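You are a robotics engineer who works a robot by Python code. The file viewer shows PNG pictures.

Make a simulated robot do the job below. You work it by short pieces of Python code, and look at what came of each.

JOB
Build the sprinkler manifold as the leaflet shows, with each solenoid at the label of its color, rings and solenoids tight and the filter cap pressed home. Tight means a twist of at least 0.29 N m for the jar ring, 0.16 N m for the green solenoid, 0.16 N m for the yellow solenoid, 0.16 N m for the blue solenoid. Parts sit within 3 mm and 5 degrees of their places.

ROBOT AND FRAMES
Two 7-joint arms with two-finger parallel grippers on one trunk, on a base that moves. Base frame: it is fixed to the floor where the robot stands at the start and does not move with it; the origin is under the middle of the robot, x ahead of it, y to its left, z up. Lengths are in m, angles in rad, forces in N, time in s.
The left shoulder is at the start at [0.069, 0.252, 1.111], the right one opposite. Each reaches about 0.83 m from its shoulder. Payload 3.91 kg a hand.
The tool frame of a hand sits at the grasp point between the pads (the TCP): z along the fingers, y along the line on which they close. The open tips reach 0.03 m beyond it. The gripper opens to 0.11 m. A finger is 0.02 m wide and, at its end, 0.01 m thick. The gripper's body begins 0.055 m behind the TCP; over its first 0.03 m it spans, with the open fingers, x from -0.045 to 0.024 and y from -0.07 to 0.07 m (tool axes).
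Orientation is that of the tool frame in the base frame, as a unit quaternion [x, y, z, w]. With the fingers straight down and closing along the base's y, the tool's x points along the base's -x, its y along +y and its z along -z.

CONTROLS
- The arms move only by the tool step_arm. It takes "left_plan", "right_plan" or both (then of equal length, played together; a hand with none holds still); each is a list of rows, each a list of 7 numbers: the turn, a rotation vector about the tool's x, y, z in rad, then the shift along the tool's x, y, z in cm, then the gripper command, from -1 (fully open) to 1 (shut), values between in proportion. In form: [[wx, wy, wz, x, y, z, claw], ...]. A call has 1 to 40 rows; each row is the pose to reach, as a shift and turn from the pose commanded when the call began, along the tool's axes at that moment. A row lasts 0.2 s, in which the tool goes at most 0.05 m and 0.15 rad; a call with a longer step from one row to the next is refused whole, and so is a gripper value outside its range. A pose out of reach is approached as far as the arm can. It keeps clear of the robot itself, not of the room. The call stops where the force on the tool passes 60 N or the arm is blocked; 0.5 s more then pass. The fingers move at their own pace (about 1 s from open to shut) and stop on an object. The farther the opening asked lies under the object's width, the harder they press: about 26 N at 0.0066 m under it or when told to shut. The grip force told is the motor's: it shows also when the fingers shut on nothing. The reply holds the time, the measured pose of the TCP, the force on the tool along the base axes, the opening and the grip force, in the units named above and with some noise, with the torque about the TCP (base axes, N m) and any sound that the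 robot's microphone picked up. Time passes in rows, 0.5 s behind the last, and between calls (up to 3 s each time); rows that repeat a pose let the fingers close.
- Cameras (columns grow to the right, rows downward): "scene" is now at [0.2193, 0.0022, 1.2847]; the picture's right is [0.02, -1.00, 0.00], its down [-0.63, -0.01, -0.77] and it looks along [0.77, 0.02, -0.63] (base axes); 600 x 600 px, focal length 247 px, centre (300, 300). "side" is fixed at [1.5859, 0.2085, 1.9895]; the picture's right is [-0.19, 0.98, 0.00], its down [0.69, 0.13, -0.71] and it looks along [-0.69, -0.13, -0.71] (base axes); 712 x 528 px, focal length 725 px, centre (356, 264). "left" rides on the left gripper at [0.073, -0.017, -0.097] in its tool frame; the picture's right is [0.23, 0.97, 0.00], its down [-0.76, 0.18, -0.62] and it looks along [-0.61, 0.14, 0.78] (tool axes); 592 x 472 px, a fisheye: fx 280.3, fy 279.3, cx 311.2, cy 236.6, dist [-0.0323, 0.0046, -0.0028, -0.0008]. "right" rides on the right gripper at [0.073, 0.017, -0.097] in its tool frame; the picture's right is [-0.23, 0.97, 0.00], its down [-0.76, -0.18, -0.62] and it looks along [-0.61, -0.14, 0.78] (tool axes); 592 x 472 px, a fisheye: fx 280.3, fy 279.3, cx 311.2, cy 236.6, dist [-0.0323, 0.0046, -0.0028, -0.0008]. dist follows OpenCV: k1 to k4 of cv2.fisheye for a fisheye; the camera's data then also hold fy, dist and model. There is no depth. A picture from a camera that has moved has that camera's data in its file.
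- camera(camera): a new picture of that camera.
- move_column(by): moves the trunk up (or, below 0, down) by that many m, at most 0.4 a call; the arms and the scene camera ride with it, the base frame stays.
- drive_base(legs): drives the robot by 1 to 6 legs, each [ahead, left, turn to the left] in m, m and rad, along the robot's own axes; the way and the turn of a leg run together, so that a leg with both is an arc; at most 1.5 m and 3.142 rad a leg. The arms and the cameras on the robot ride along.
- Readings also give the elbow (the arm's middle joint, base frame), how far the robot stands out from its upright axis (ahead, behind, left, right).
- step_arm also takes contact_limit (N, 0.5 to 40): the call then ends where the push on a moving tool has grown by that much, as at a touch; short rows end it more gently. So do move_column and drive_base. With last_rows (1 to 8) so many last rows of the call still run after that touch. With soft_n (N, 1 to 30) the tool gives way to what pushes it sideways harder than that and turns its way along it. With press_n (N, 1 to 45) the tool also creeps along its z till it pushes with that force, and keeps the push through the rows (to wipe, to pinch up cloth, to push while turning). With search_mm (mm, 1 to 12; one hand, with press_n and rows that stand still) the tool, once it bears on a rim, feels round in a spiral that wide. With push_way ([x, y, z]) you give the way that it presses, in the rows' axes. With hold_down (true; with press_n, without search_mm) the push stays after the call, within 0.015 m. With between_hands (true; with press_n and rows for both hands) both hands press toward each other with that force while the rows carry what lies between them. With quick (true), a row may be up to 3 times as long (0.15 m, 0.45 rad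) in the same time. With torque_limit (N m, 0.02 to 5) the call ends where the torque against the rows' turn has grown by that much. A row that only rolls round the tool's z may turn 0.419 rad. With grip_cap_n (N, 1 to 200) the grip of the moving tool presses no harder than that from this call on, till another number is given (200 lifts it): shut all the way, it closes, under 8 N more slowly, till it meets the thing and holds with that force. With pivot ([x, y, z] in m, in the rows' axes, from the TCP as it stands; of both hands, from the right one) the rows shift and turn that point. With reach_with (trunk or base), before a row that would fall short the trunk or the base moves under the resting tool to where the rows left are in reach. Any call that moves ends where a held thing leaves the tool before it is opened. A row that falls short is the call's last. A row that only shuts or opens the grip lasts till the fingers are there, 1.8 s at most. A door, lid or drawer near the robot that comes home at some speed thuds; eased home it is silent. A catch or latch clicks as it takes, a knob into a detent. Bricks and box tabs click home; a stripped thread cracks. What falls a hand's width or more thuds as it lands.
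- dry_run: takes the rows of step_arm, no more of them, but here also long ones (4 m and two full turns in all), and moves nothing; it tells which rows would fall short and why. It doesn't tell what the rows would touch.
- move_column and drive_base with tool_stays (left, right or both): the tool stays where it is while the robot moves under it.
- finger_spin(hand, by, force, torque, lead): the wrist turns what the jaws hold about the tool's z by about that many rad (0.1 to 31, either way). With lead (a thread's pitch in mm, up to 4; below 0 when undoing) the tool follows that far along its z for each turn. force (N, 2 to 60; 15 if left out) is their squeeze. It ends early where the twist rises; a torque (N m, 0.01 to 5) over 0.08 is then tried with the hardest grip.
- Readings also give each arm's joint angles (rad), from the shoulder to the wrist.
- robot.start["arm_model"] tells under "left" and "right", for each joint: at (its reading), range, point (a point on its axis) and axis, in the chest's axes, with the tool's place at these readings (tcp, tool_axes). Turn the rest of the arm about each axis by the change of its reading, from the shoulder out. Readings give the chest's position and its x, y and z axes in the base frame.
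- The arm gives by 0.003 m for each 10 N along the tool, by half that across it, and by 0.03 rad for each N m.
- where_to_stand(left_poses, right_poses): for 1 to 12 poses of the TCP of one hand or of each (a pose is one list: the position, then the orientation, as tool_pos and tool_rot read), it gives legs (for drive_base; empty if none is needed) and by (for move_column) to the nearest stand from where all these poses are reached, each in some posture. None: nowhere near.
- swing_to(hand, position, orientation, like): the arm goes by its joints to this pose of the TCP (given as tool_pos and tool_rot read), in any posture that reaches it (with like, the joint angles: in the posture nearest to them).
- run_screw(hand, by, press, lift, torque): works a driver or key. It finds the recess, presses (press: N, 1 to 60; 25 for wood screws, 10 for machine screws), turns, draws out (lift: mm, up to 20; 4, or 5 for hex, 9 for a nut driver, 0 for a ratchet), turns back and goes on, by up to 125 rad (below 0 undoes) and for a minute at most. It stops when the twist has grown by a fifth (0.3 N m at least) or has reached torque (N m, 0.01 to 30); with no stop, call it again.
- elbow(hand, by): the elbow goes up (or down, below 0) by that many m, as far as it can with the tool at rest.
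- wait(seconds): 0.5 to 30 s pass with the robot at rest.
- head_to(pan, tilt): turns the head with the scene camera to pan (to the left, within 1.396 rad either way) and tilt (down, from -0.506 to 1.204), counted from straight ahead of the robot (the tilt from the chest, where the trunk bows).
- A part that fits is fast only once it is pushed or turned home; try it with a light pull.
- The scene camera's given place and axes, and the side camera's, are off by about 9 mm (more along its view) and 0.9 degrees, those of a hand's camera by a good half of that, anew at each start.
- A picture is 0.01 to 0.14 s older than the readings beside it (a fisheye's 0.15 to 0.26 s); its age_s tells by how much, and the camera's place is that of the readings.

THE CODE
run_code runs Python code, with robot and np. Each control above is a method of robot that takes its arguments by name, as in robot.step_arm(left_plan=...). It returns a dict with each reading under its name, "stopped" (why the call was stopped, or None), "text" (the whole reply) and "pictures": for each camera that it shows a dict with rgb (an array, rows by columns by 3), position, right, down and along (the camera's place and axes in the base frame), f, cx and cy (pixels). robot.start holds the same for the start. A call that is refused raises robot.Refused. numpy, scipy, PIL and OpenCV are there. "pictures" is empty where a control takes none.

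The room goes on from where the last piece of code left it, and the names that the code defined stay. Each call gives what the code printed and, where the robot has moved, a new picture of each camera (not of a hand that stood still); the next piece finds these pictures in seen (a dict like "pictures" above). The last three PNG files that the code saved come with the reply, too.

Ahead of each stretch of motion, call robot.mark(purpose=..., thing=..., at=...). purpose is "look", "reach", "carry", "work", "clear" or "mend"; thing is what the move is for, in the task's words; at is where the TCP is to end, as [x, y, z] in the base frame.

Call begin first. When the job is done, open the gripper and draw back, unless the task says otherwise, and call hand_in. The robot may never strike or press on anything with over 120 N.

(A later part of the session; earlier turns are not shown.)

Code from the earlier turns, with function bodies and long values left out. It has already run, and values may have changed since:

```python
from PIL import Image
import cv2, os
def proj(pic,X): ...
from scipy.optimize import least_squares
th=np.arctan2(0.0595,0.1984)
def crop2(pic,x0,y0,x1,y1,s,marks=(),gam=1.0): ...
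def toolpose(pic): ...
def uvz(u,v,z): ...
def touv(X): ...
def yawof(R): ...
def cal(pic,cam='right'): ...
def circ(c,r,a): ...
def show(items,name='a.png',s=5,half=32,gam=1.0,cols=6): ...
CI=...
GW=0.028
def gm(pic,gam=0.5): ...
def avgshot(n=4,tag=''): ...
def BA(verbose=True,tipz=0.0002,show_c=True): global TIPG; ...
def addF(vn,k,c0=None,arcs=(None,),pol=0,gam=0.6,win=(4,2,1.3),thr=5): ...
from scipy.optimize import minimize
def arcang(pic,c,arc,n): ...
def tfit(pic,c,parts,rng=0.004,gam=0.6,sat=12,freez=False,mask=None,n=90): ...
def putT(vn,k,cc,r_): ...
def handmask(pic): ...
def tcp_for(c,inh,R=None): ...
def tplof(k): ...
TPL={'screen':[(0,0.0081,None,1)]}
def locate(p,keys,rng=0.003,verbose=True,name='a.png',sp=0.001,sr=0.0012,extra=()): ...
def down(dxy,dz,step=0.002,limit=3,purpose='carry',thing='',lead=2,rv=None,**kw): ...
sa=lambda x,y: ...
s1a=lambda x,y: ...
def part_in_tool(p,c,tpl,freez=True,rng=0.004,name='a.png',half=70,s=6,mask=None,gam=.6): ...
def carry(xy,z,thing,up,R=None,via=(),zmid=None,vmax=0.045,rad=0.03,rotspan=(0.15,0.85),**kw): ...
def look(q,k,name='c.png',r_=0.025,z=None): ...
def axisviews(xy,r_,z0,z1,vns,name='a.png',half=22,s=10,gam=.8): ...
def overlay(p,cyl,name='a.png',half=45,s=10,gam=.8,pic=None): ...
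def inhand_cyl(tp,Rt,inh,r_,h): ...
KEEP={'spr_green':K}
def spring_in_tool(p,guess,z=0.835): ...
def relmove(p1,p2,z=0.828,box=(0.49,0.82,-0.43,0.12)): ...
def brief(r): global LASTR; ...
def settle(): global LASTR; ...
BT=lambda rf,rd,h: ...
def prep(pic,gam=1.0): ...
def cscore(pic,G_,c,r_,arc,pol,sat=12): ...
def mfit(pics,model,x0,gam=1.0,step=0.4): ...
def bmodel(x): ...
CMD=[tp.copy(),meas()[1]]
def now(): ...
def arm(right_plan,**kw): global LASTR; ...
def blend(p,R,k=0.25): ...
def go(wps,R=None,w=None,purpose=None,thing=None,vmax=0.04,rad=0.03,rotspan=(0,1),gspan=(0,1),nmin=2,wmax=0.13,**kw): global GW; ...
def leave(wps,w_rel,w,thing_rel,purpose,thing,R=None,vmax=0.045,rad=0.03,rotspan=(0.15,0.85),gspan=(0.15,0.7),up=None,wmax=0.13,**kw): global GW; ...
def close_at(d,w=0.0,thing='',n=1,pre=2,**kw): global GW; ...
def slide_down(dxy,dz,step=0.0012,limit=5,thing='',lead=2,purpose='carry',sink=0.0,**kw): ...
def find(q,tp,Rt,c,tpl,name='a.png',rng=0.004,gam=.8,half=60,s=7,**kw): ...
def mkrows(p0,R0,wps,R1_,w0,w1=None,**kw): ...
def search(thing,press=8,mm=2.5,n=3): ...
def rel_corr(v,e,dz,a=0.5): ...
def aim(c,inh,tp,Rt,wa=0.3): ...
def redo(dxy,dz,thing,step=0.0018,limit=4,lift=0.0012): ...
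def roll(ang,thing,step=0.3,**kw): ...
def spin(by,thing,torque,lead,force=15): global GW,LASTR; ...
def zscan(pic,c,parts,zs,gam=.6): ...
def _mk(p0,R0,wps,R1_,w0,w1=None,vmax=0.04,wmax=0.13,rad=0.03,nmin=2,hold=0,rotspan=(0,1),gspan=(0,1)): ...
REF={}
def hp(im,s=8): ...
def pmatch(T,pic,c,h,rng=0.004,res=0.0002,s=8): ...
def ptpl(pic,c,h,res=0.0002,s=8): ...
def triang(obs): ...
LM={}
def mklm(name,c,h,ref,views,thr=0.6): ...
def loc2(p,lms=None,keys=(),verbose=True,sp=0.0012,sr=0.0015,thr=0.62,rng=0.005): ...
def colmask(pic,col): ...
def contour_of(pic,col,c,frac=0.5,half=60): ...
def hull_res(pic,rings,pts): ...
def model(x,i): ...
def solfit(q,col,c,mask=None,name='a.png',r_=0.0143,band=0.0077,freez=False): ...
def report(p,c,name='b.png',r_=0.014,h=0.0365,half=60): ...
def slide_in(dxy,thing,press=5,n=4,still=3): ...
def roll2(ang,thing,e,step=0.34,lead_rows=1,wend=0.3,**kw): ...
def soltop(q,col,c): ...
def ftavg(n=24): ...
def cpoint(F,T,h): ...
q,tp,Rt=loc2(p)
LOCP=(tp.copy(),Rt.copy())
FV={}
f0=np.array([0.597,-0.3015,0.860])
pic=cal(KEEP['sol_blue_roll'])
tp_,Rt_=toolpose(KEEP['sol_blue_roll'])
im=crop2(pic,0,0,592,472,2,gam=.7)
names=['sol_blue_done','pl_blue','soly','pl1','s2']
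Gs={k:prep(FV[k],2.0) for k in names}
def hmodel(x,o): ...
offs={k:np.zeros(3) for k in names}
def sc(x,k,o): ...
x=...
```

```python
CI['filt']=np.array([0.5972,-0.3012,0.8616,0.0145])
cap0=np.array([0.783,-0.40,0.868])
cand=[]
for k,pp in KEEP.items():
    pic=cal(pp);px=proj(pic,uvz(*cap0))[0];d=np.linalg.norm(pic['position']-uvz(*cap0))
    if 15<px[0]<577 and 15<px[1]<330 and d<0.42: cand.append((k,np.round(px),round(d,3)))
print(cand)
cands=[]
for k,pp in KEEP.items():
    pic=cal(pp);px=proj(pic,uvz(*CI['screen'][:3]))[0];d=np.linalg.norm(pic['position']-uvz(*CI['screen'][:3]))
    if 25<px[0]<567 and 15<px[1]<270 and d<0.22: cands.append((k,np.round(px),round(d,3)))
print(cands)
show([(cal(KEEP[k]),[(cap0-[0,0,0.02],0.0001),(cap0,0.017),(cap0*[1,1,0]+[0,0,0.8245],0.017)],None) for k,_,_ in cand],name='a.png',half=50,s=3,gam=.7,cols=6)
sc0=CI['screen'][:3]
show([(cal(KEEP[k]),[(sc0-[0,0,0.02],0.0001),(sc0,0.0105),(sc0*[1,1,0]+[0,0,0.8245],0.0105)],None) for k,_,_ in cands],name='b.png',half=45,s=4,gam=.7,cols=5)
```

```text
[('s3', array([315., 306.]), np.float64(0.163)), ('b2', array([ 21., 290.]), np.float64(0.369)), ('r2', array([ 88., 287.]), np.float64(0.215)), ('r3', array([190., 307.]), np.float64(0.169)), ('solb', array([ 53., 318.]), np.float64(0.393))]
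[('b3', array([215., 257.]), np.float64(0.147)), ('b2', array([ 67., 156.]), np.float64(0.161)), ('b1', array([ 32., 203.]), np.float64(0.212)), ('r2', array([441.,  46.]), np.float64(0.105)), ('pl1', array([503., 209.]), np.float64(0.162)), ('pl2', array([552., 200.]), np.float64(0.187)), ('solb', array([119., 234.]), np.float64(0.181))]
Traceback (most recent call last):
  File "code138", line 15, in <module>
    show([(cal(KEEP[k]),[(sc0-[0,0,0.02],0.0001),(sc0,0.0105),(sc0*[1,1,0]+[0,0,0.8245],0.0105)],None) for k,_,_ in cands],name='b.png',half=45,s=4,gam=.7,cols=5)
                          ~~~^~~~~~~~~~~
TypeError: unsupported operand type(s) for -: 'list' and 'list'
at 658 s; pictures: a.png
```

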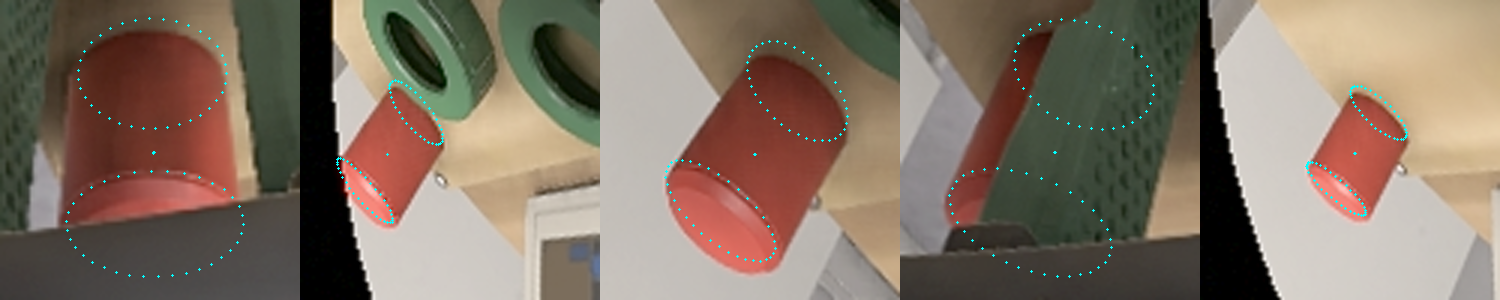

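```python
ks=['r2','solb','b2','s3'];pics=[cal(KEEP[k]) for k in ks]
cts=[contour_of(p_,'r',cap0-[0,0,0.02],half=60,frac=0.55) for p_ in pics]
cts[3]=cts[3][cts[3][:,1]<proj(pics[3],uvz(*cap0))[0][1]-16]
def cmodel(x,o):
    c=np.array([x[0],x[1],x[2]])+o;return [(c,x[3]-0.0015),(c-[0,0,0.0015],x[3]),(np.array([c[0],c[1],0.8248+o[2]]),x[3])]
s=least_squares(lambda x:np.r_[np.concatenate([hull_res(p_,cmodel(x,x[4+3*i:7+3*i]),cts[i])/0.5/np.sqrt(len(cts[i])/15) for i,p_ in enumerate(pics)]),x[4:]/0.001],np.r_[0.786,-0.40,0.87,0.017,np.zeros(3*len(pics))],loss='soft_l1',x_scale=1e-3)
print(np.round(s.x[:4],4),np.round(s.x[4:].reshape(-1,3)*1e3,2))
CI['cap']=s.x[:4].copy()
show([(p_,[(CI['cap'][:3]-[0,0,0.02],1e-4)]+cmodel(s.x,s.x[4+3*i:7+3*i])[1:],cts[i]) for i,p_ in enumerate(pics)],name='a.png',half=50,s=4,gam=.6)
sc0=np.array(CI['screen'][:3])
show([(cal(KEEP[k]),[(sc0-[0,0,0.02],0.0001),(sc0,0.0105),(sc0*[1,1,0]+[0,0,0.8245],0.0105)],None) for k,_,_ in cands],name='b.png',half=45,s=5,gam=.7,cols=4)
```

```text
[ 0.7871 -0.4043  0.8687  0.0176] [[-0.1   0.12  0.43]
 [-0.28  0.21  0.4 ]
 [-1.13 -0.26  0.61]
 [-0.8   2.95  0.08]]
at 658 s; pictures: a.png, b.png
```

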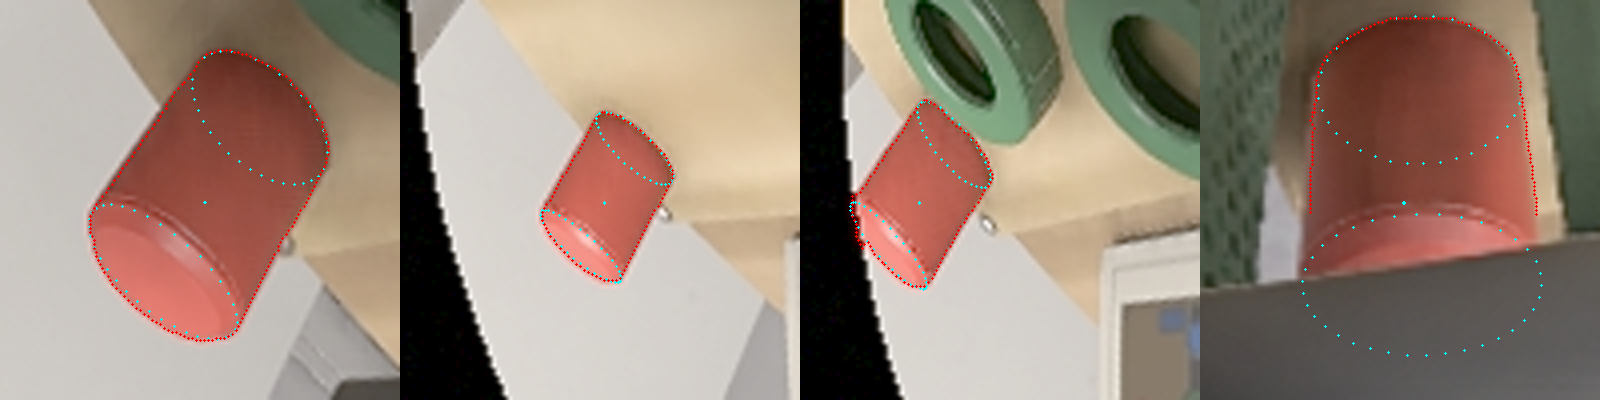

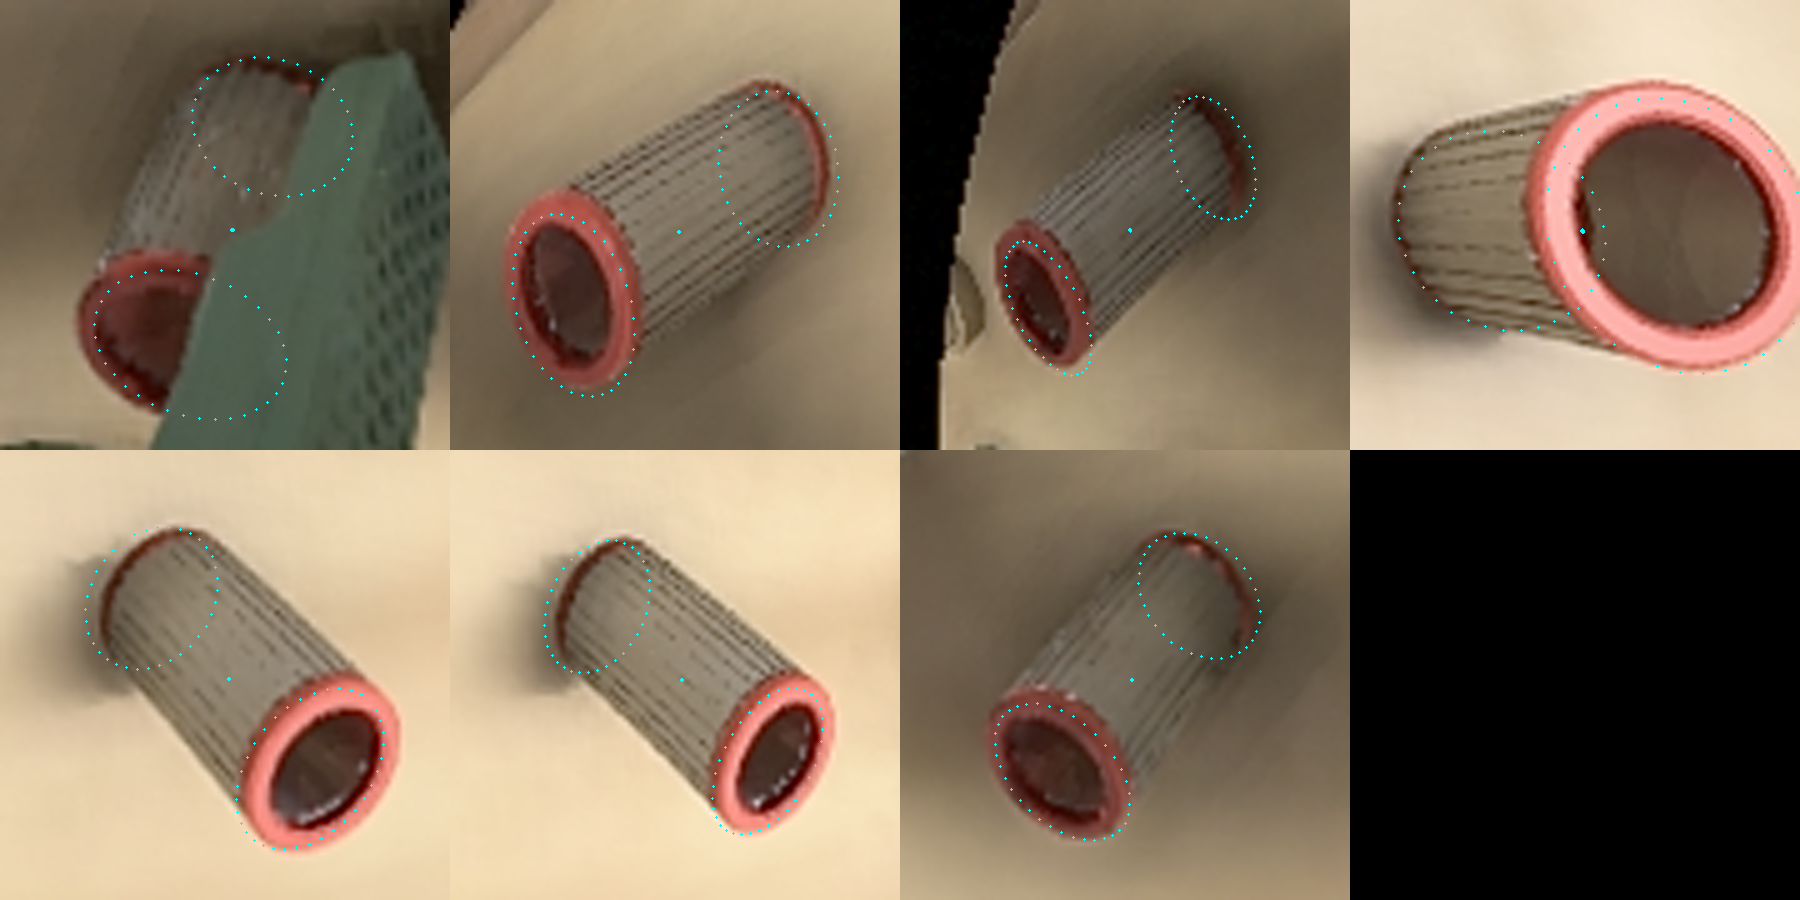

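```python
blend(*LOCP,0.4)
CI['screen']=np.array([0.7058,-0.1777,0.8651,0.0107]);c=CI['screen']
r,p=leave([[c[0],c[1],0.945],[c[0],c[1],0.880]],GW,0.038,'blue solenoid','reach','filter screen',up=0.945,rotspan=(0.06,0.85),wmax=0.147)
KEEP['screen']=p;print(r['right_elbow'])
q,tp,Rt=cal(p),*toolpose(p)
cc=solfit(q,'r',c+[0.009,0,0,0],r_=0.0107,band=0.003,name=None) if False else None
TPL['screen2']=[(0,0.0078,None,1),(-0.0003,0.0107,('far',80),0)]
cc,v=find(q,tp,Rt,c[:3],TPL['screen2'],half=50,s=8)
print(touv(tp),touv(CMD[0]),Rt[:2,2])
```

```text
true-cmd mm [ 1.99  0.35 -0.85] mrad [ 0.1 -0.3 -2.3]
t 663.7 stop None F [0.5, 0.1, -0.2] T [-0.02, -0.04, -0.01] w 0.0381 gf 0.1 q [1.829, 0.705, -1.337, 1.782, -1.744, 1.679, -2.091]
[0.6254, -0.2586, 1.0424]
   part [ 0.7079 -0.1776  0.8651] in tool mm [-2.94 -0.72 14.84] score 1.18
[ 0.7051 -0.1769  0.8799] [ 0.7058 -0.1777  0.88  ] [-0.0033 -0.0017]
at 664 s; pictures: scene, right, side, a.png
```

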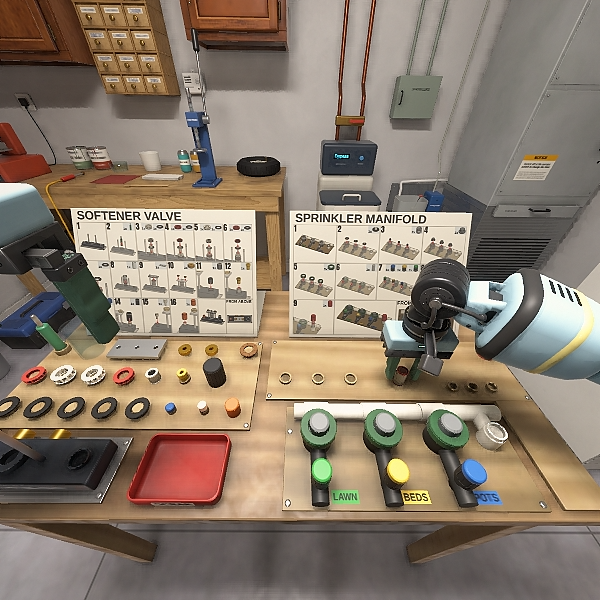

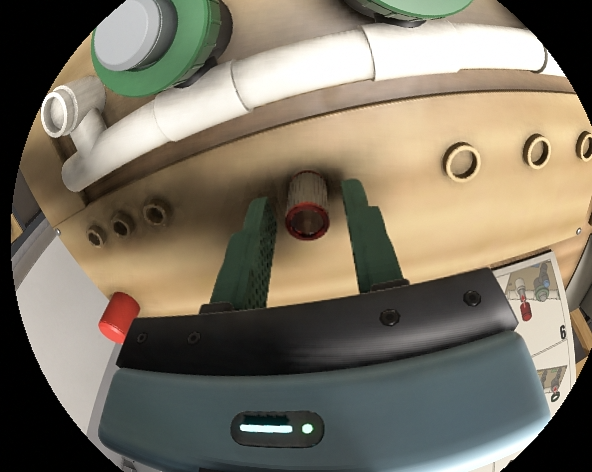

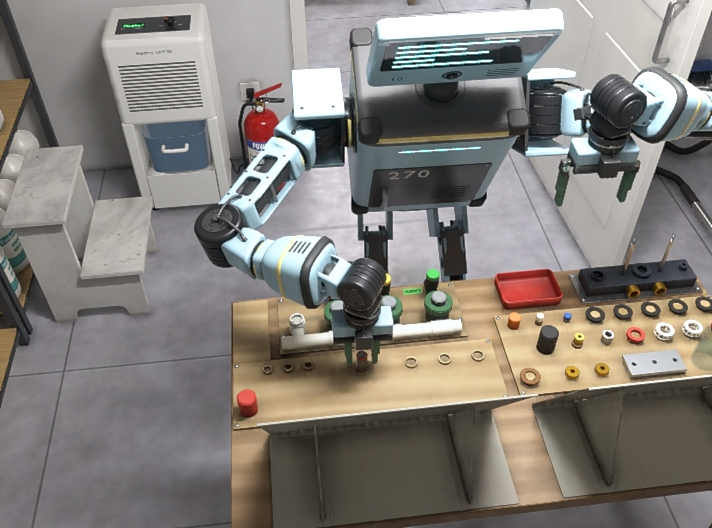

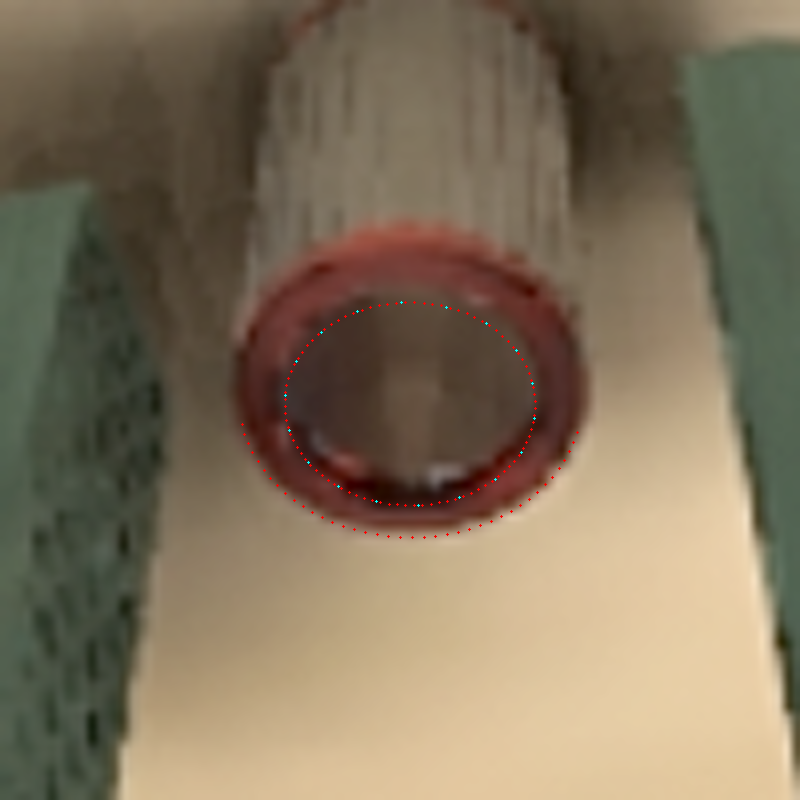

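```python
r,G=close_at([-0.0012,0.0,0.0],0.0,'filter screen',pre=1,grip_cap_n=15)
KEEP['screenG']=G
q,tp,Rt=cal(G),*toolpose(G)
def scrfit(q,c,name='a.png'):
    # silhouette of the red rim: outer edge all round
    m=colmask(q,'r')/(q['rgb'].astype(float).mean(-1)+25);P=dict(q);g=np.clip(m*250,0,255).astype(np.uint8);P['rgb']=np.dstack([g,g,g])
    cc,it,sc_=tfit(P,c,[(-0.0005,0.0108,('far',110),-1),(-0.002,0.0108,('near',70),-1),(0,0.008,('near',80),1)],rng=0.004,gam=1.0)
    show([(q,[(cc-[0,0,0.02],1e-4),(cc,0.0107),(cc-[0,0,0.0403],0.0107)],None),(P,[(cc-[0,0,0.02],1e-4),(cc,0.0107)],it[2])],name=name,half=45,s=9,gam=.7);return cc
cc=scrfit(q,c[:3]);vv=Rt.T@(uvz(*cc)-tp);print(cc,np.round(vv*1e3,2))
print(touv(tp),touv(CMD[0]),Rt[:2,2])
```

```text
t 665.7 stop None F [-0.4, -0.3, 2.7] T [-0.04, 0.01, -0.01] w 0.0207 gf 15.7 q [1.829, 0.705, -1.335, 1.777, -1.744, 1.677, -2.103]
[ 0.7052 -0.1786  0.8651] [-0.13 -0.48 14.09]
[ 0.7051 -0.1781  0.8792] [ 0.707  -0.1777  0.88  ] [-0.0041 -0.001 ]
at 666 s; pictures: scene, right, side, a.png
```

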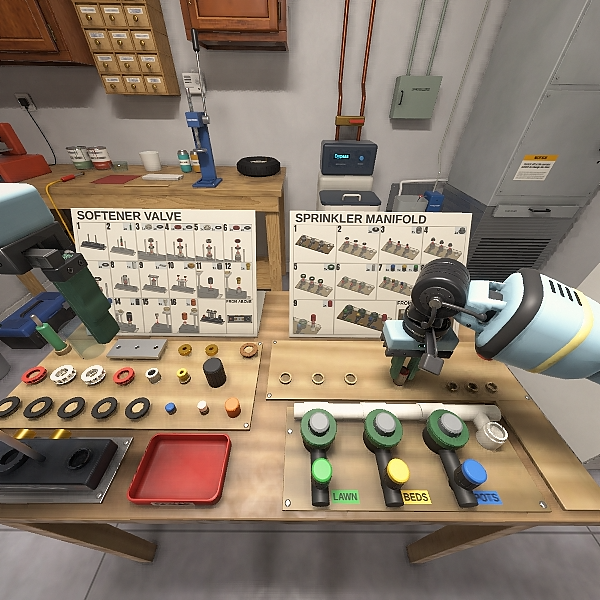

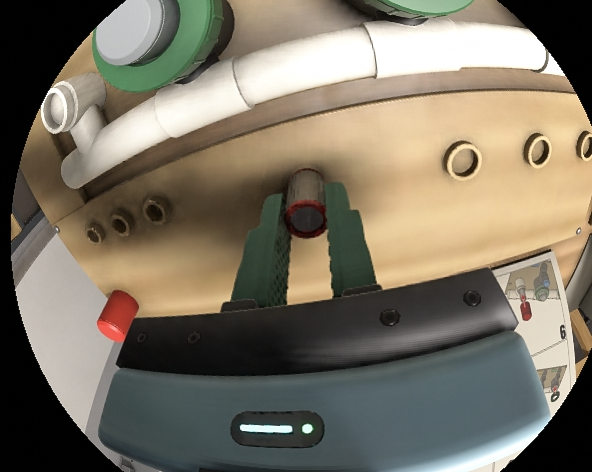

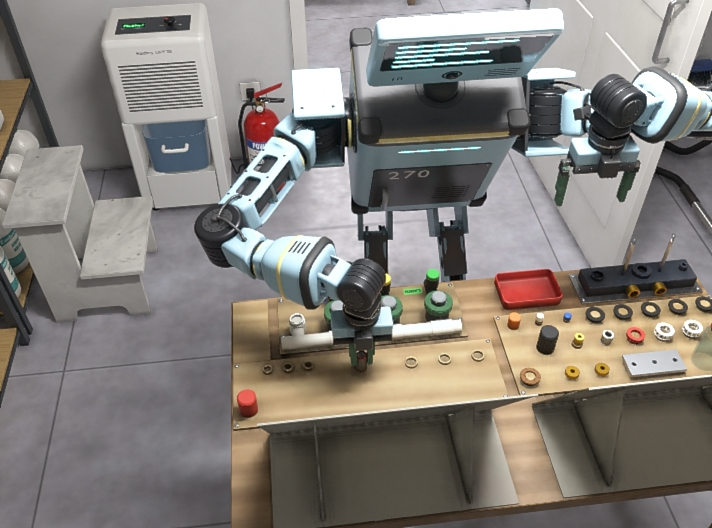

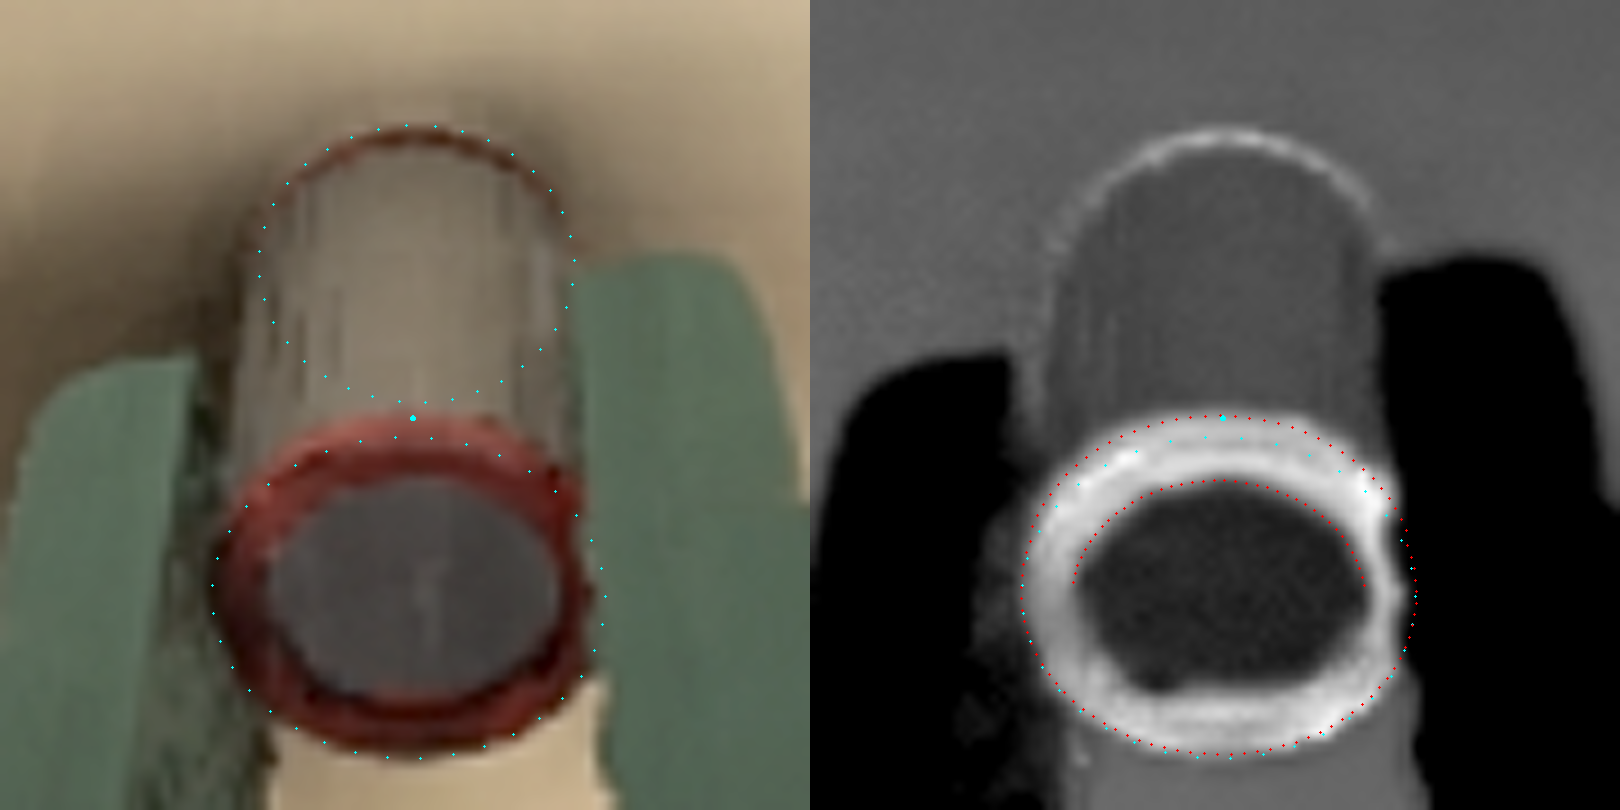

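```python
inh=np.array([0.0000,-0.0007,0.0544])
c=CI['filt'];xy=tcp_for(c,inh)+[0.0002,0.0000]
r,p=carry(xy,c[2]+0.007+inh[2],'filter screen',up=0.950,rad=0.022)
KEEP['scr_filt']=p
q,tp,Rt=report(p,c,r_=0.0107,h=0.0403)
```

```text
t 667.8 stop None F [-0.1, 0.5, 0.0] T [0.0, -0.01, -0.01] w 0.0202 gf 15.6 q [1.819, 1.22, -1.237, 2.203, -1.593, 1.691, -2.176]
  loc2: tool shift mm [ 1.63  0.03 -2.28] rot [-0.2  0.1 -0.2] [('BEDS', 0.95, [-0.1, -0.1]), ('POTS', 0.97, [0.1, 0.1])]
[ 0.598  -0.3022  0.92  ] [ 0.5974 -0.3005  0.923 ] bottom-target [ 0.55 -1.76  4.05] cmd [0.2 0.  7. ] tilt [-0.0046 -0.0018]
at 668 s; pictures: scene, right, side, b.png
```

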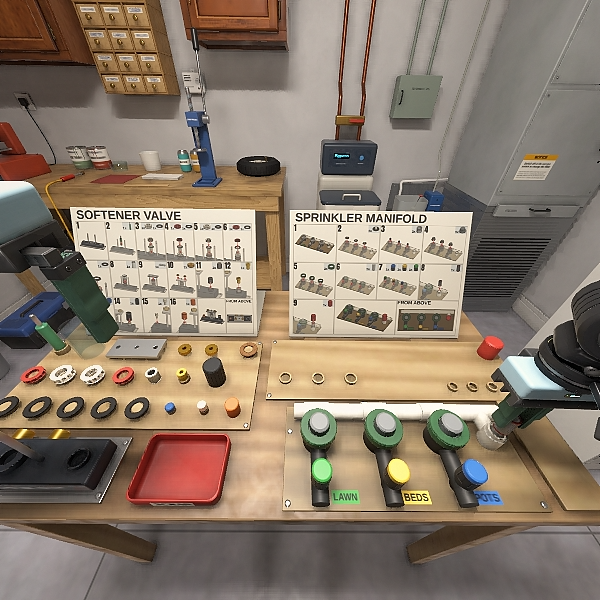

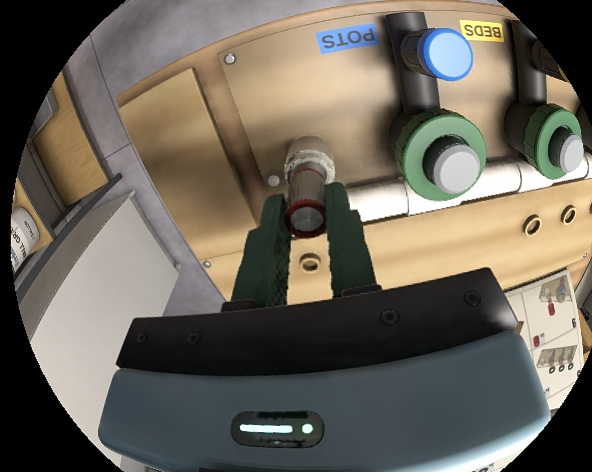

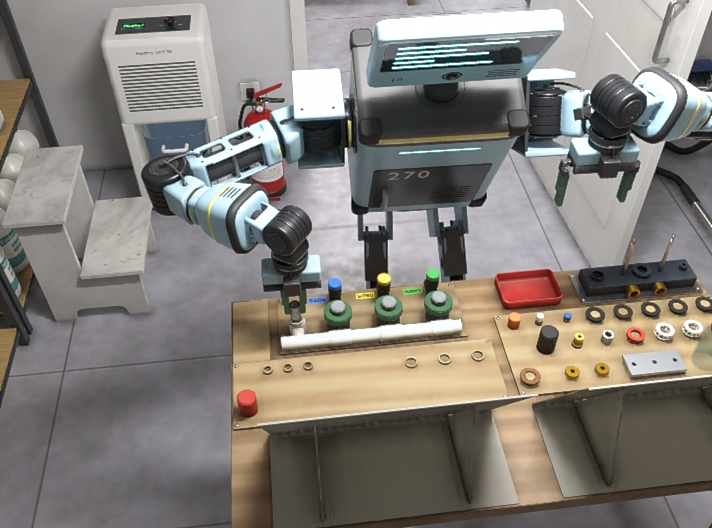

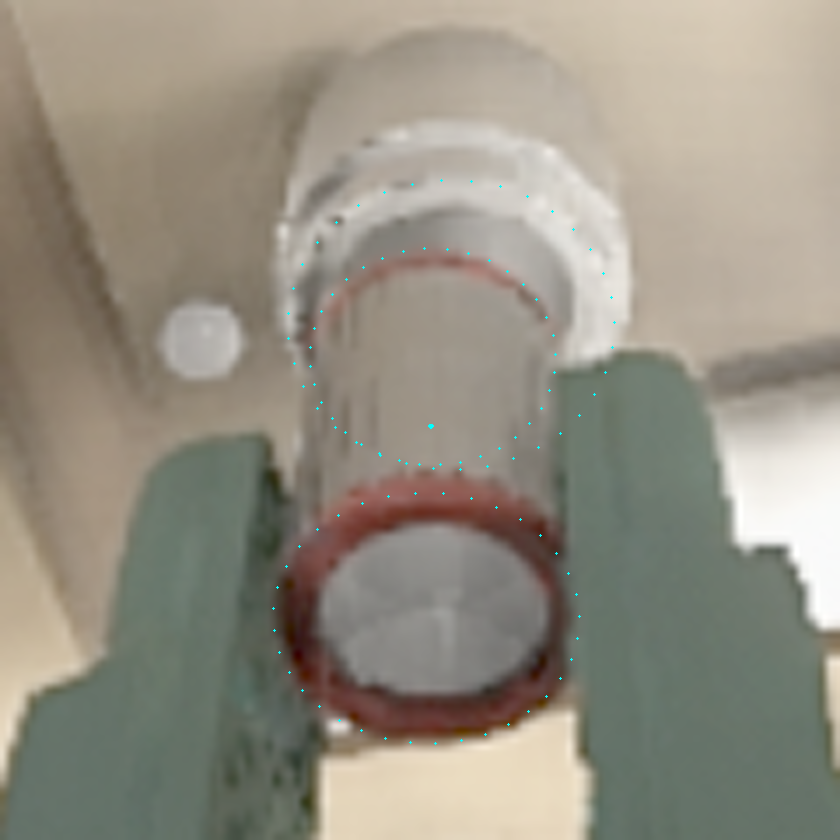

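```python
r,p=slide_down([-0.0001,0.0012],0.021,step=0.0016,limit=4,thing='filter screen',lead=2,sink=0.0005)
q,tp,Rt=report(p,c,r_=0.0107,h=0.0403)
```

```text
t 670.6 stop stopped in row 9 (right hand): the force on the tool changed by as muc F [0.2, -0.9, -0.6] T [-0.01, 0.01, -0.02] w 0.0202 gf 15.5 q [1.805, 1.216, -1.243, 2.206, -1.607, 1.682, -2.169]
  loc2: tool shift mm [ 1.13  0.29 -1.99] rot [-0.1  0.1  0.2] [('BEDS', 0.96, [0.0, -0.0]), ('POTS', 0.97, [-0.1, 0.1]), ('scr2', 0.64, [0.1, -0.1])]
[ 0.5974 -0.2998  0.914 ] [ 0.5973 -0.2993  0.9152] bottom-target [-0.   0.7 -2. ] cmd [ 0.1   1.2  -0.83] tilt [-0.0039 -0.0013]
at 671 s; pictures: scene, right, side, b.png
```

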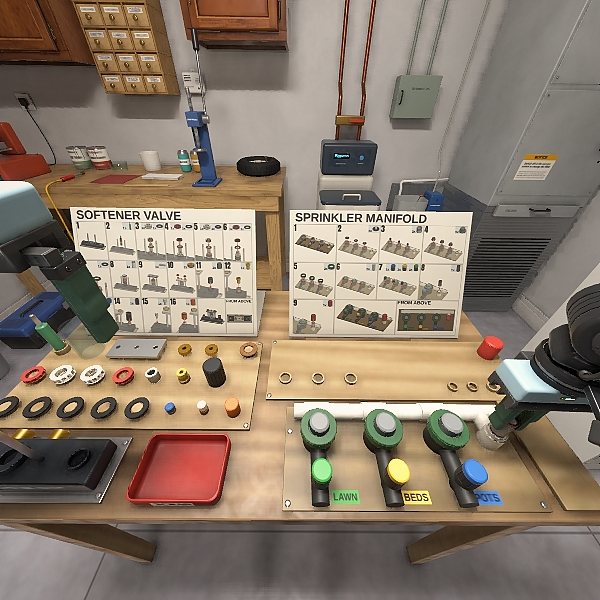

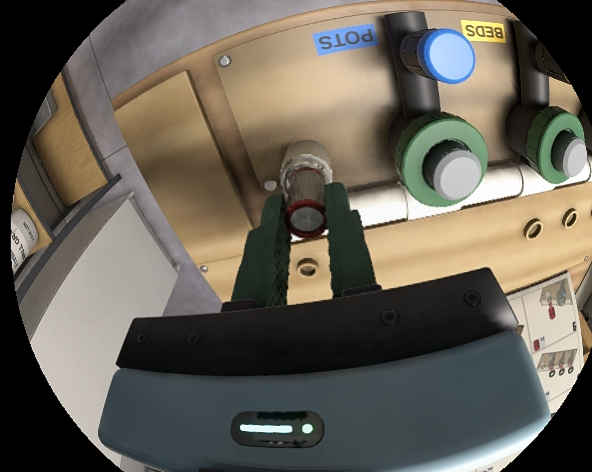

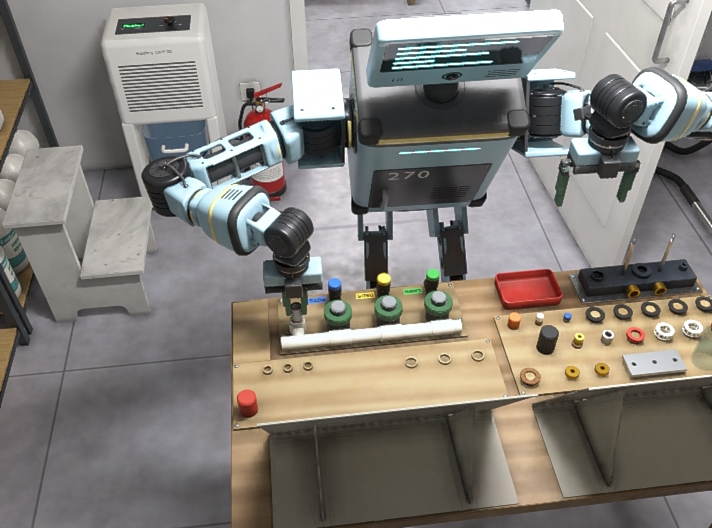

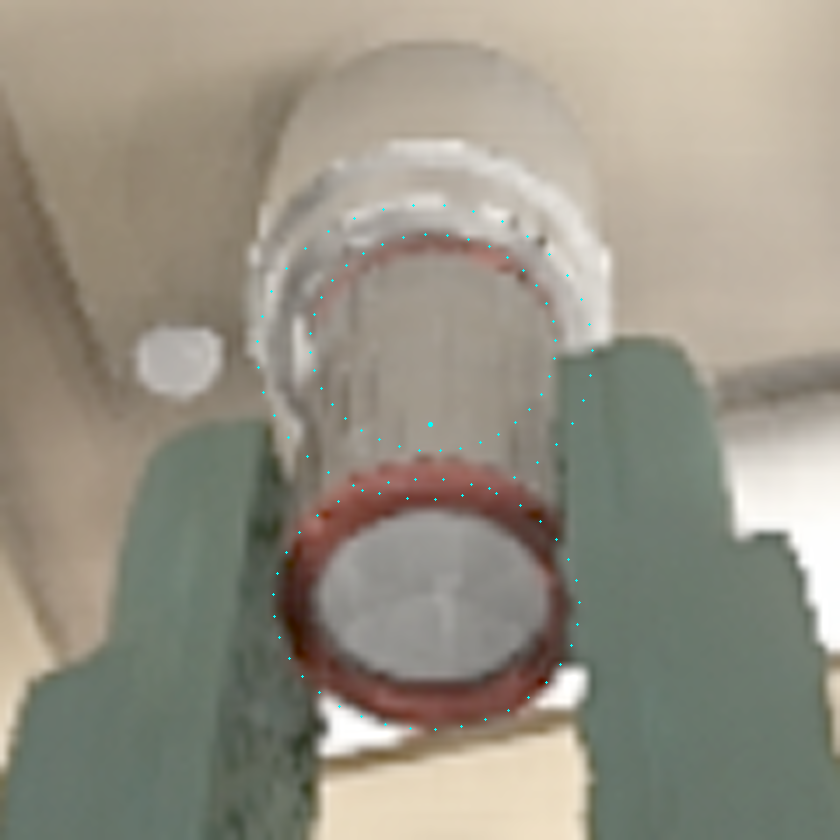

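```python
r,p=slide_in([0.0007,-0.0009],'filter screen',press=3.5,n=3,still=6)
q,tp,Rt=report(p,c,r_=0.0107,h=0.0403);print(cpoint(np.array(r['right_mean force']),np.array(r['right_torque']),0.054))
```

```text
t 672.6 stop None F [0.9, -0.8, 2.3] T [0.0, -0.01, 0.01] w 0.0201 gf 15.1 q [1.805, 1.215, -1.241, 2.204, -1.607, 1.682, -2.171]
[-0.53, -0.6, 3.36]
  loc2: tool shift mm [ 0.95 -0.19 -0.89] rot [-0.2  0.2 -0.1] [('BEDS', 0.95, [0.0, -0.0]), ('POTS', 0.97, [-0.1, 0.0]), ('scr2', 0.62, [0.1, 0.0])]
[ 0.5977 -0.2997  0.9139] [ 0.5974 -0.3004  0.9152] bottom-target [ 0.3   0.84 -2.05] cmd [-0.04  0.15 -0.84] tilt [-0.0033 -0.0004]
[0.0138 0.0059 0.    ]
at 673 s; pictures: scene, side, b.png
```

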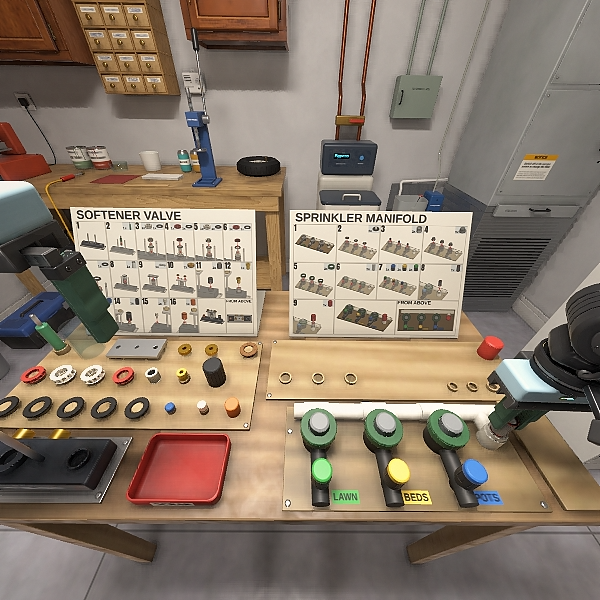

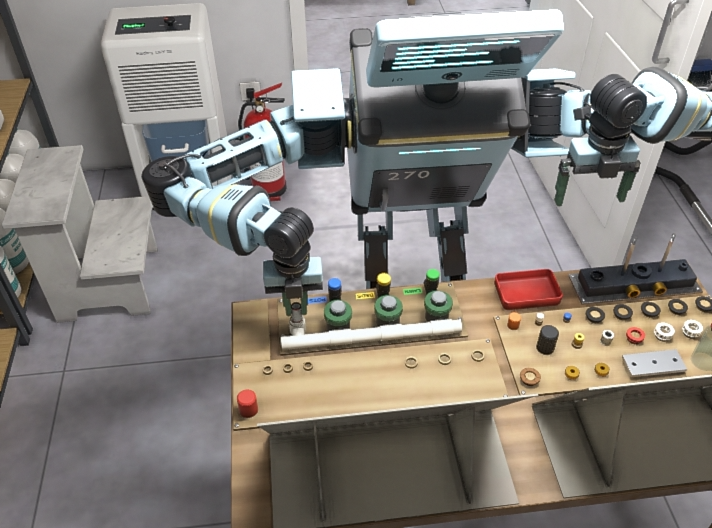

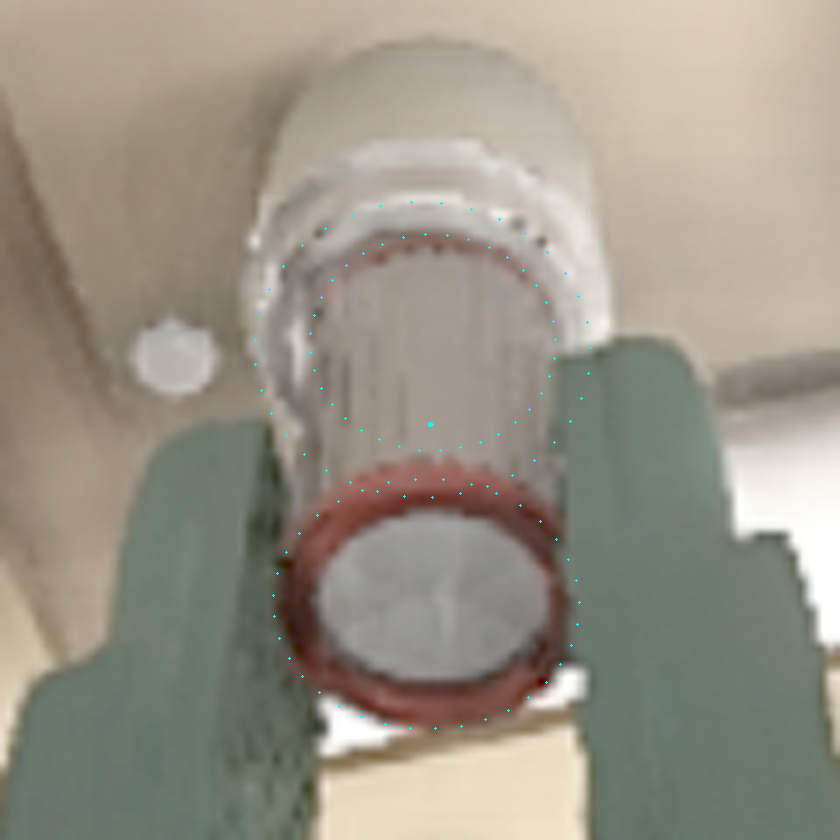

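```python
r,p=redo([-0.0001,-0.0007],0.014,'filter screen',step=0.0016,limit=4,lift=0.002)
q,tp,Rt=report(p,c,r_=0.0107,h=0.0403)
```

```text
t 675.0 stop stopped in row 9 (right hand): the force on the tool changed by as muc F [0.7, -0.2, 0.9] T [0.01, 0.01, 0.01] w 0.0201 gf 15.1 q [1.785, 1.216, -1.246, 2.204, -1.627, 1.667, -2.175]
  loc2: tool shift mm [ 1.19  0.73 -0.96] rot [-0.2  0.2  0.4] [('BEDS', 0.94, [0.1, -0.0]), ('POTS', 0.98, [-0.1, 0.1]), ('scr2', 0.64, [0.1, -0.1])]
[ 0.5977 -0.3001  0.9061] [ 0.5973 -0.3011  0.9076] bottom-target [ 0.22  0.31 -9.87] cmd [-0.14 -0.55 -8.38] tilt [-0.0039 -0.0022]
at 675 s; pictures: scene, right, side, b.png
```

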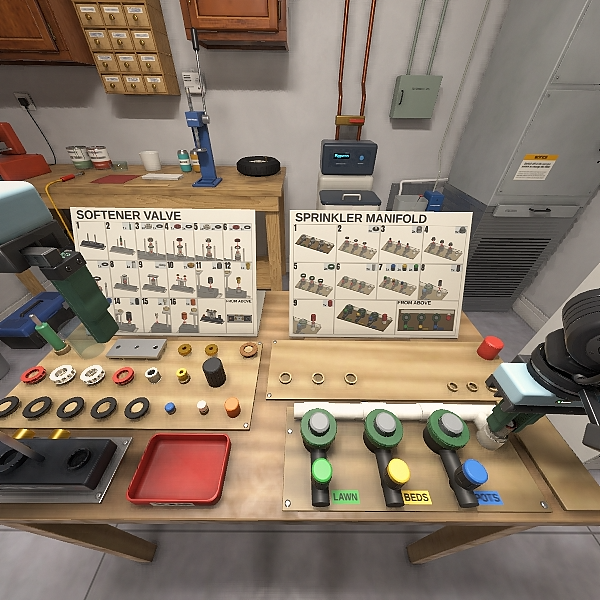

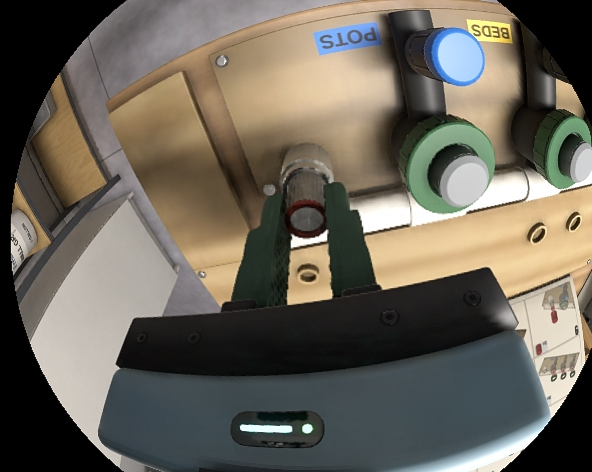

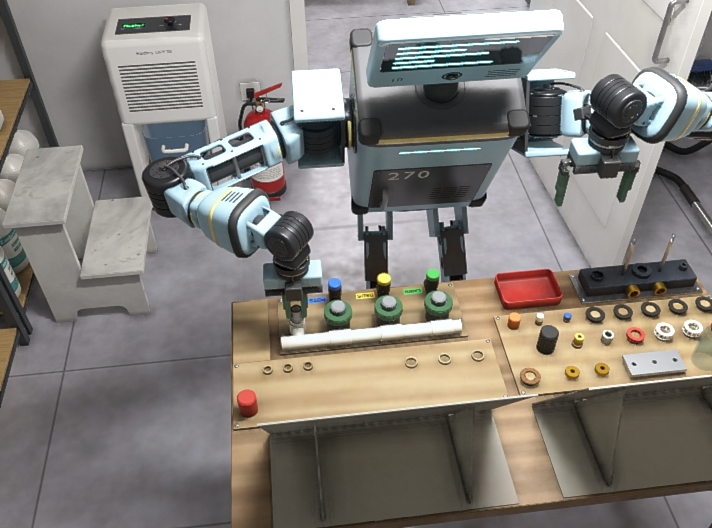

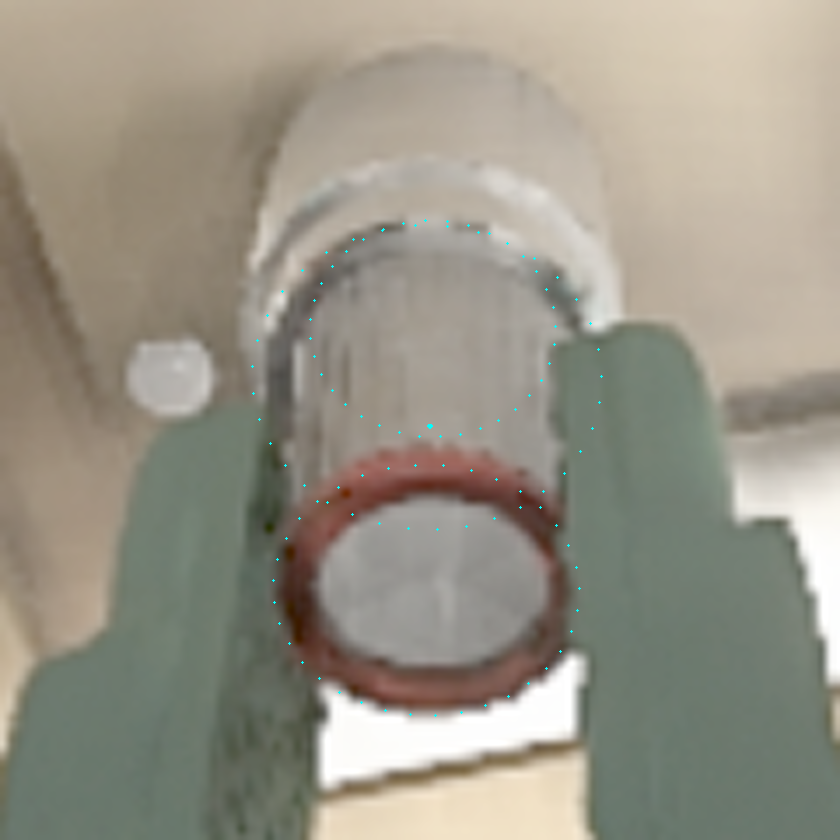

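```python
CI['cap']=np.array([0.7865,-0.4025,0.869,0.0173]);c=CI['cap']
r,p=leave([[c[0],c[1],0.940],[c[0],c[1],0.882]],0.034,0.054,'filter screen','reach','filter cap',up=0.942,rad=0.022)
KEEP['cap']=p;print(r['right_elbow'])
q,tp,Rt=cal(p),*toolpose(p)
def capfit(q,c,name='a.png',r_=0.0173,h=0.0442,freer=False):
    ct=contour_of(q,'r',np.array(c[:3])-[0,0,0.008],half=70,frac=0.5)
    def md(x):
        cc=np.array([x[0],x[1],c[2]]);rr=r_+(x[2] if freer else 0);return [(cc,rr-0.0015),(cc-[0,0,0.0015],rr),(cc-[0,0,h],rr)]
    x=np.array([c[0],c[1],0.])
    for fs in (1.5,0.5):
        x=least_squares(lambda x:np.r_[hull_res(q,md(x),ct),x[2]*1e1],x,loss='cauchy',f_scale=fs,x_scale=1e-3).x
    if name: show([(q,[(md(x)[0][0]-[0,0,0.02],1e-4)]+md(x)[1:],ct)],name=name,half=60,s=7,gam=.6)
    print('   r',md(x)[1][1]);return md(x)[0][0]
cc=capfit(q,c,freer=True);print(cc,np.round(Rt.T@(uvz(*cc)-tp)*1e3,2))
print(touv(tp),touv(CMD[0]),Rt[:2,2])
```

```text
t 675.5 stop None F [0.2, -0.3, 0.3] T [-0.01, 0.0, 0.01] w 0.0344 gf 0.0 q [1.785, 1.216, -1.246, 2.204, -1.627, 1.667, -2.173]
t 677.9 stop None F [0.0, -0.4, 0.6] T [0.0, 0.01, -0.01] w 0.0537 gf 0.0 q [1.827, 0.899, -1.246, 1.265, -1.756, 1.637, -2.808]
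[0.6022, -0.3186, 1.0572]
   r 0.017467943900490706
[ 0.7851 -0.4001  0.869 ] [-0.96  2.06 13.  ]
[ 0.7841 -0.4022  0.882 ] [ 0.7865 -0.4025  0.882 ] [-0.0004  0.0046]
at 678 s; pictures: scene, right, side, a.png
```

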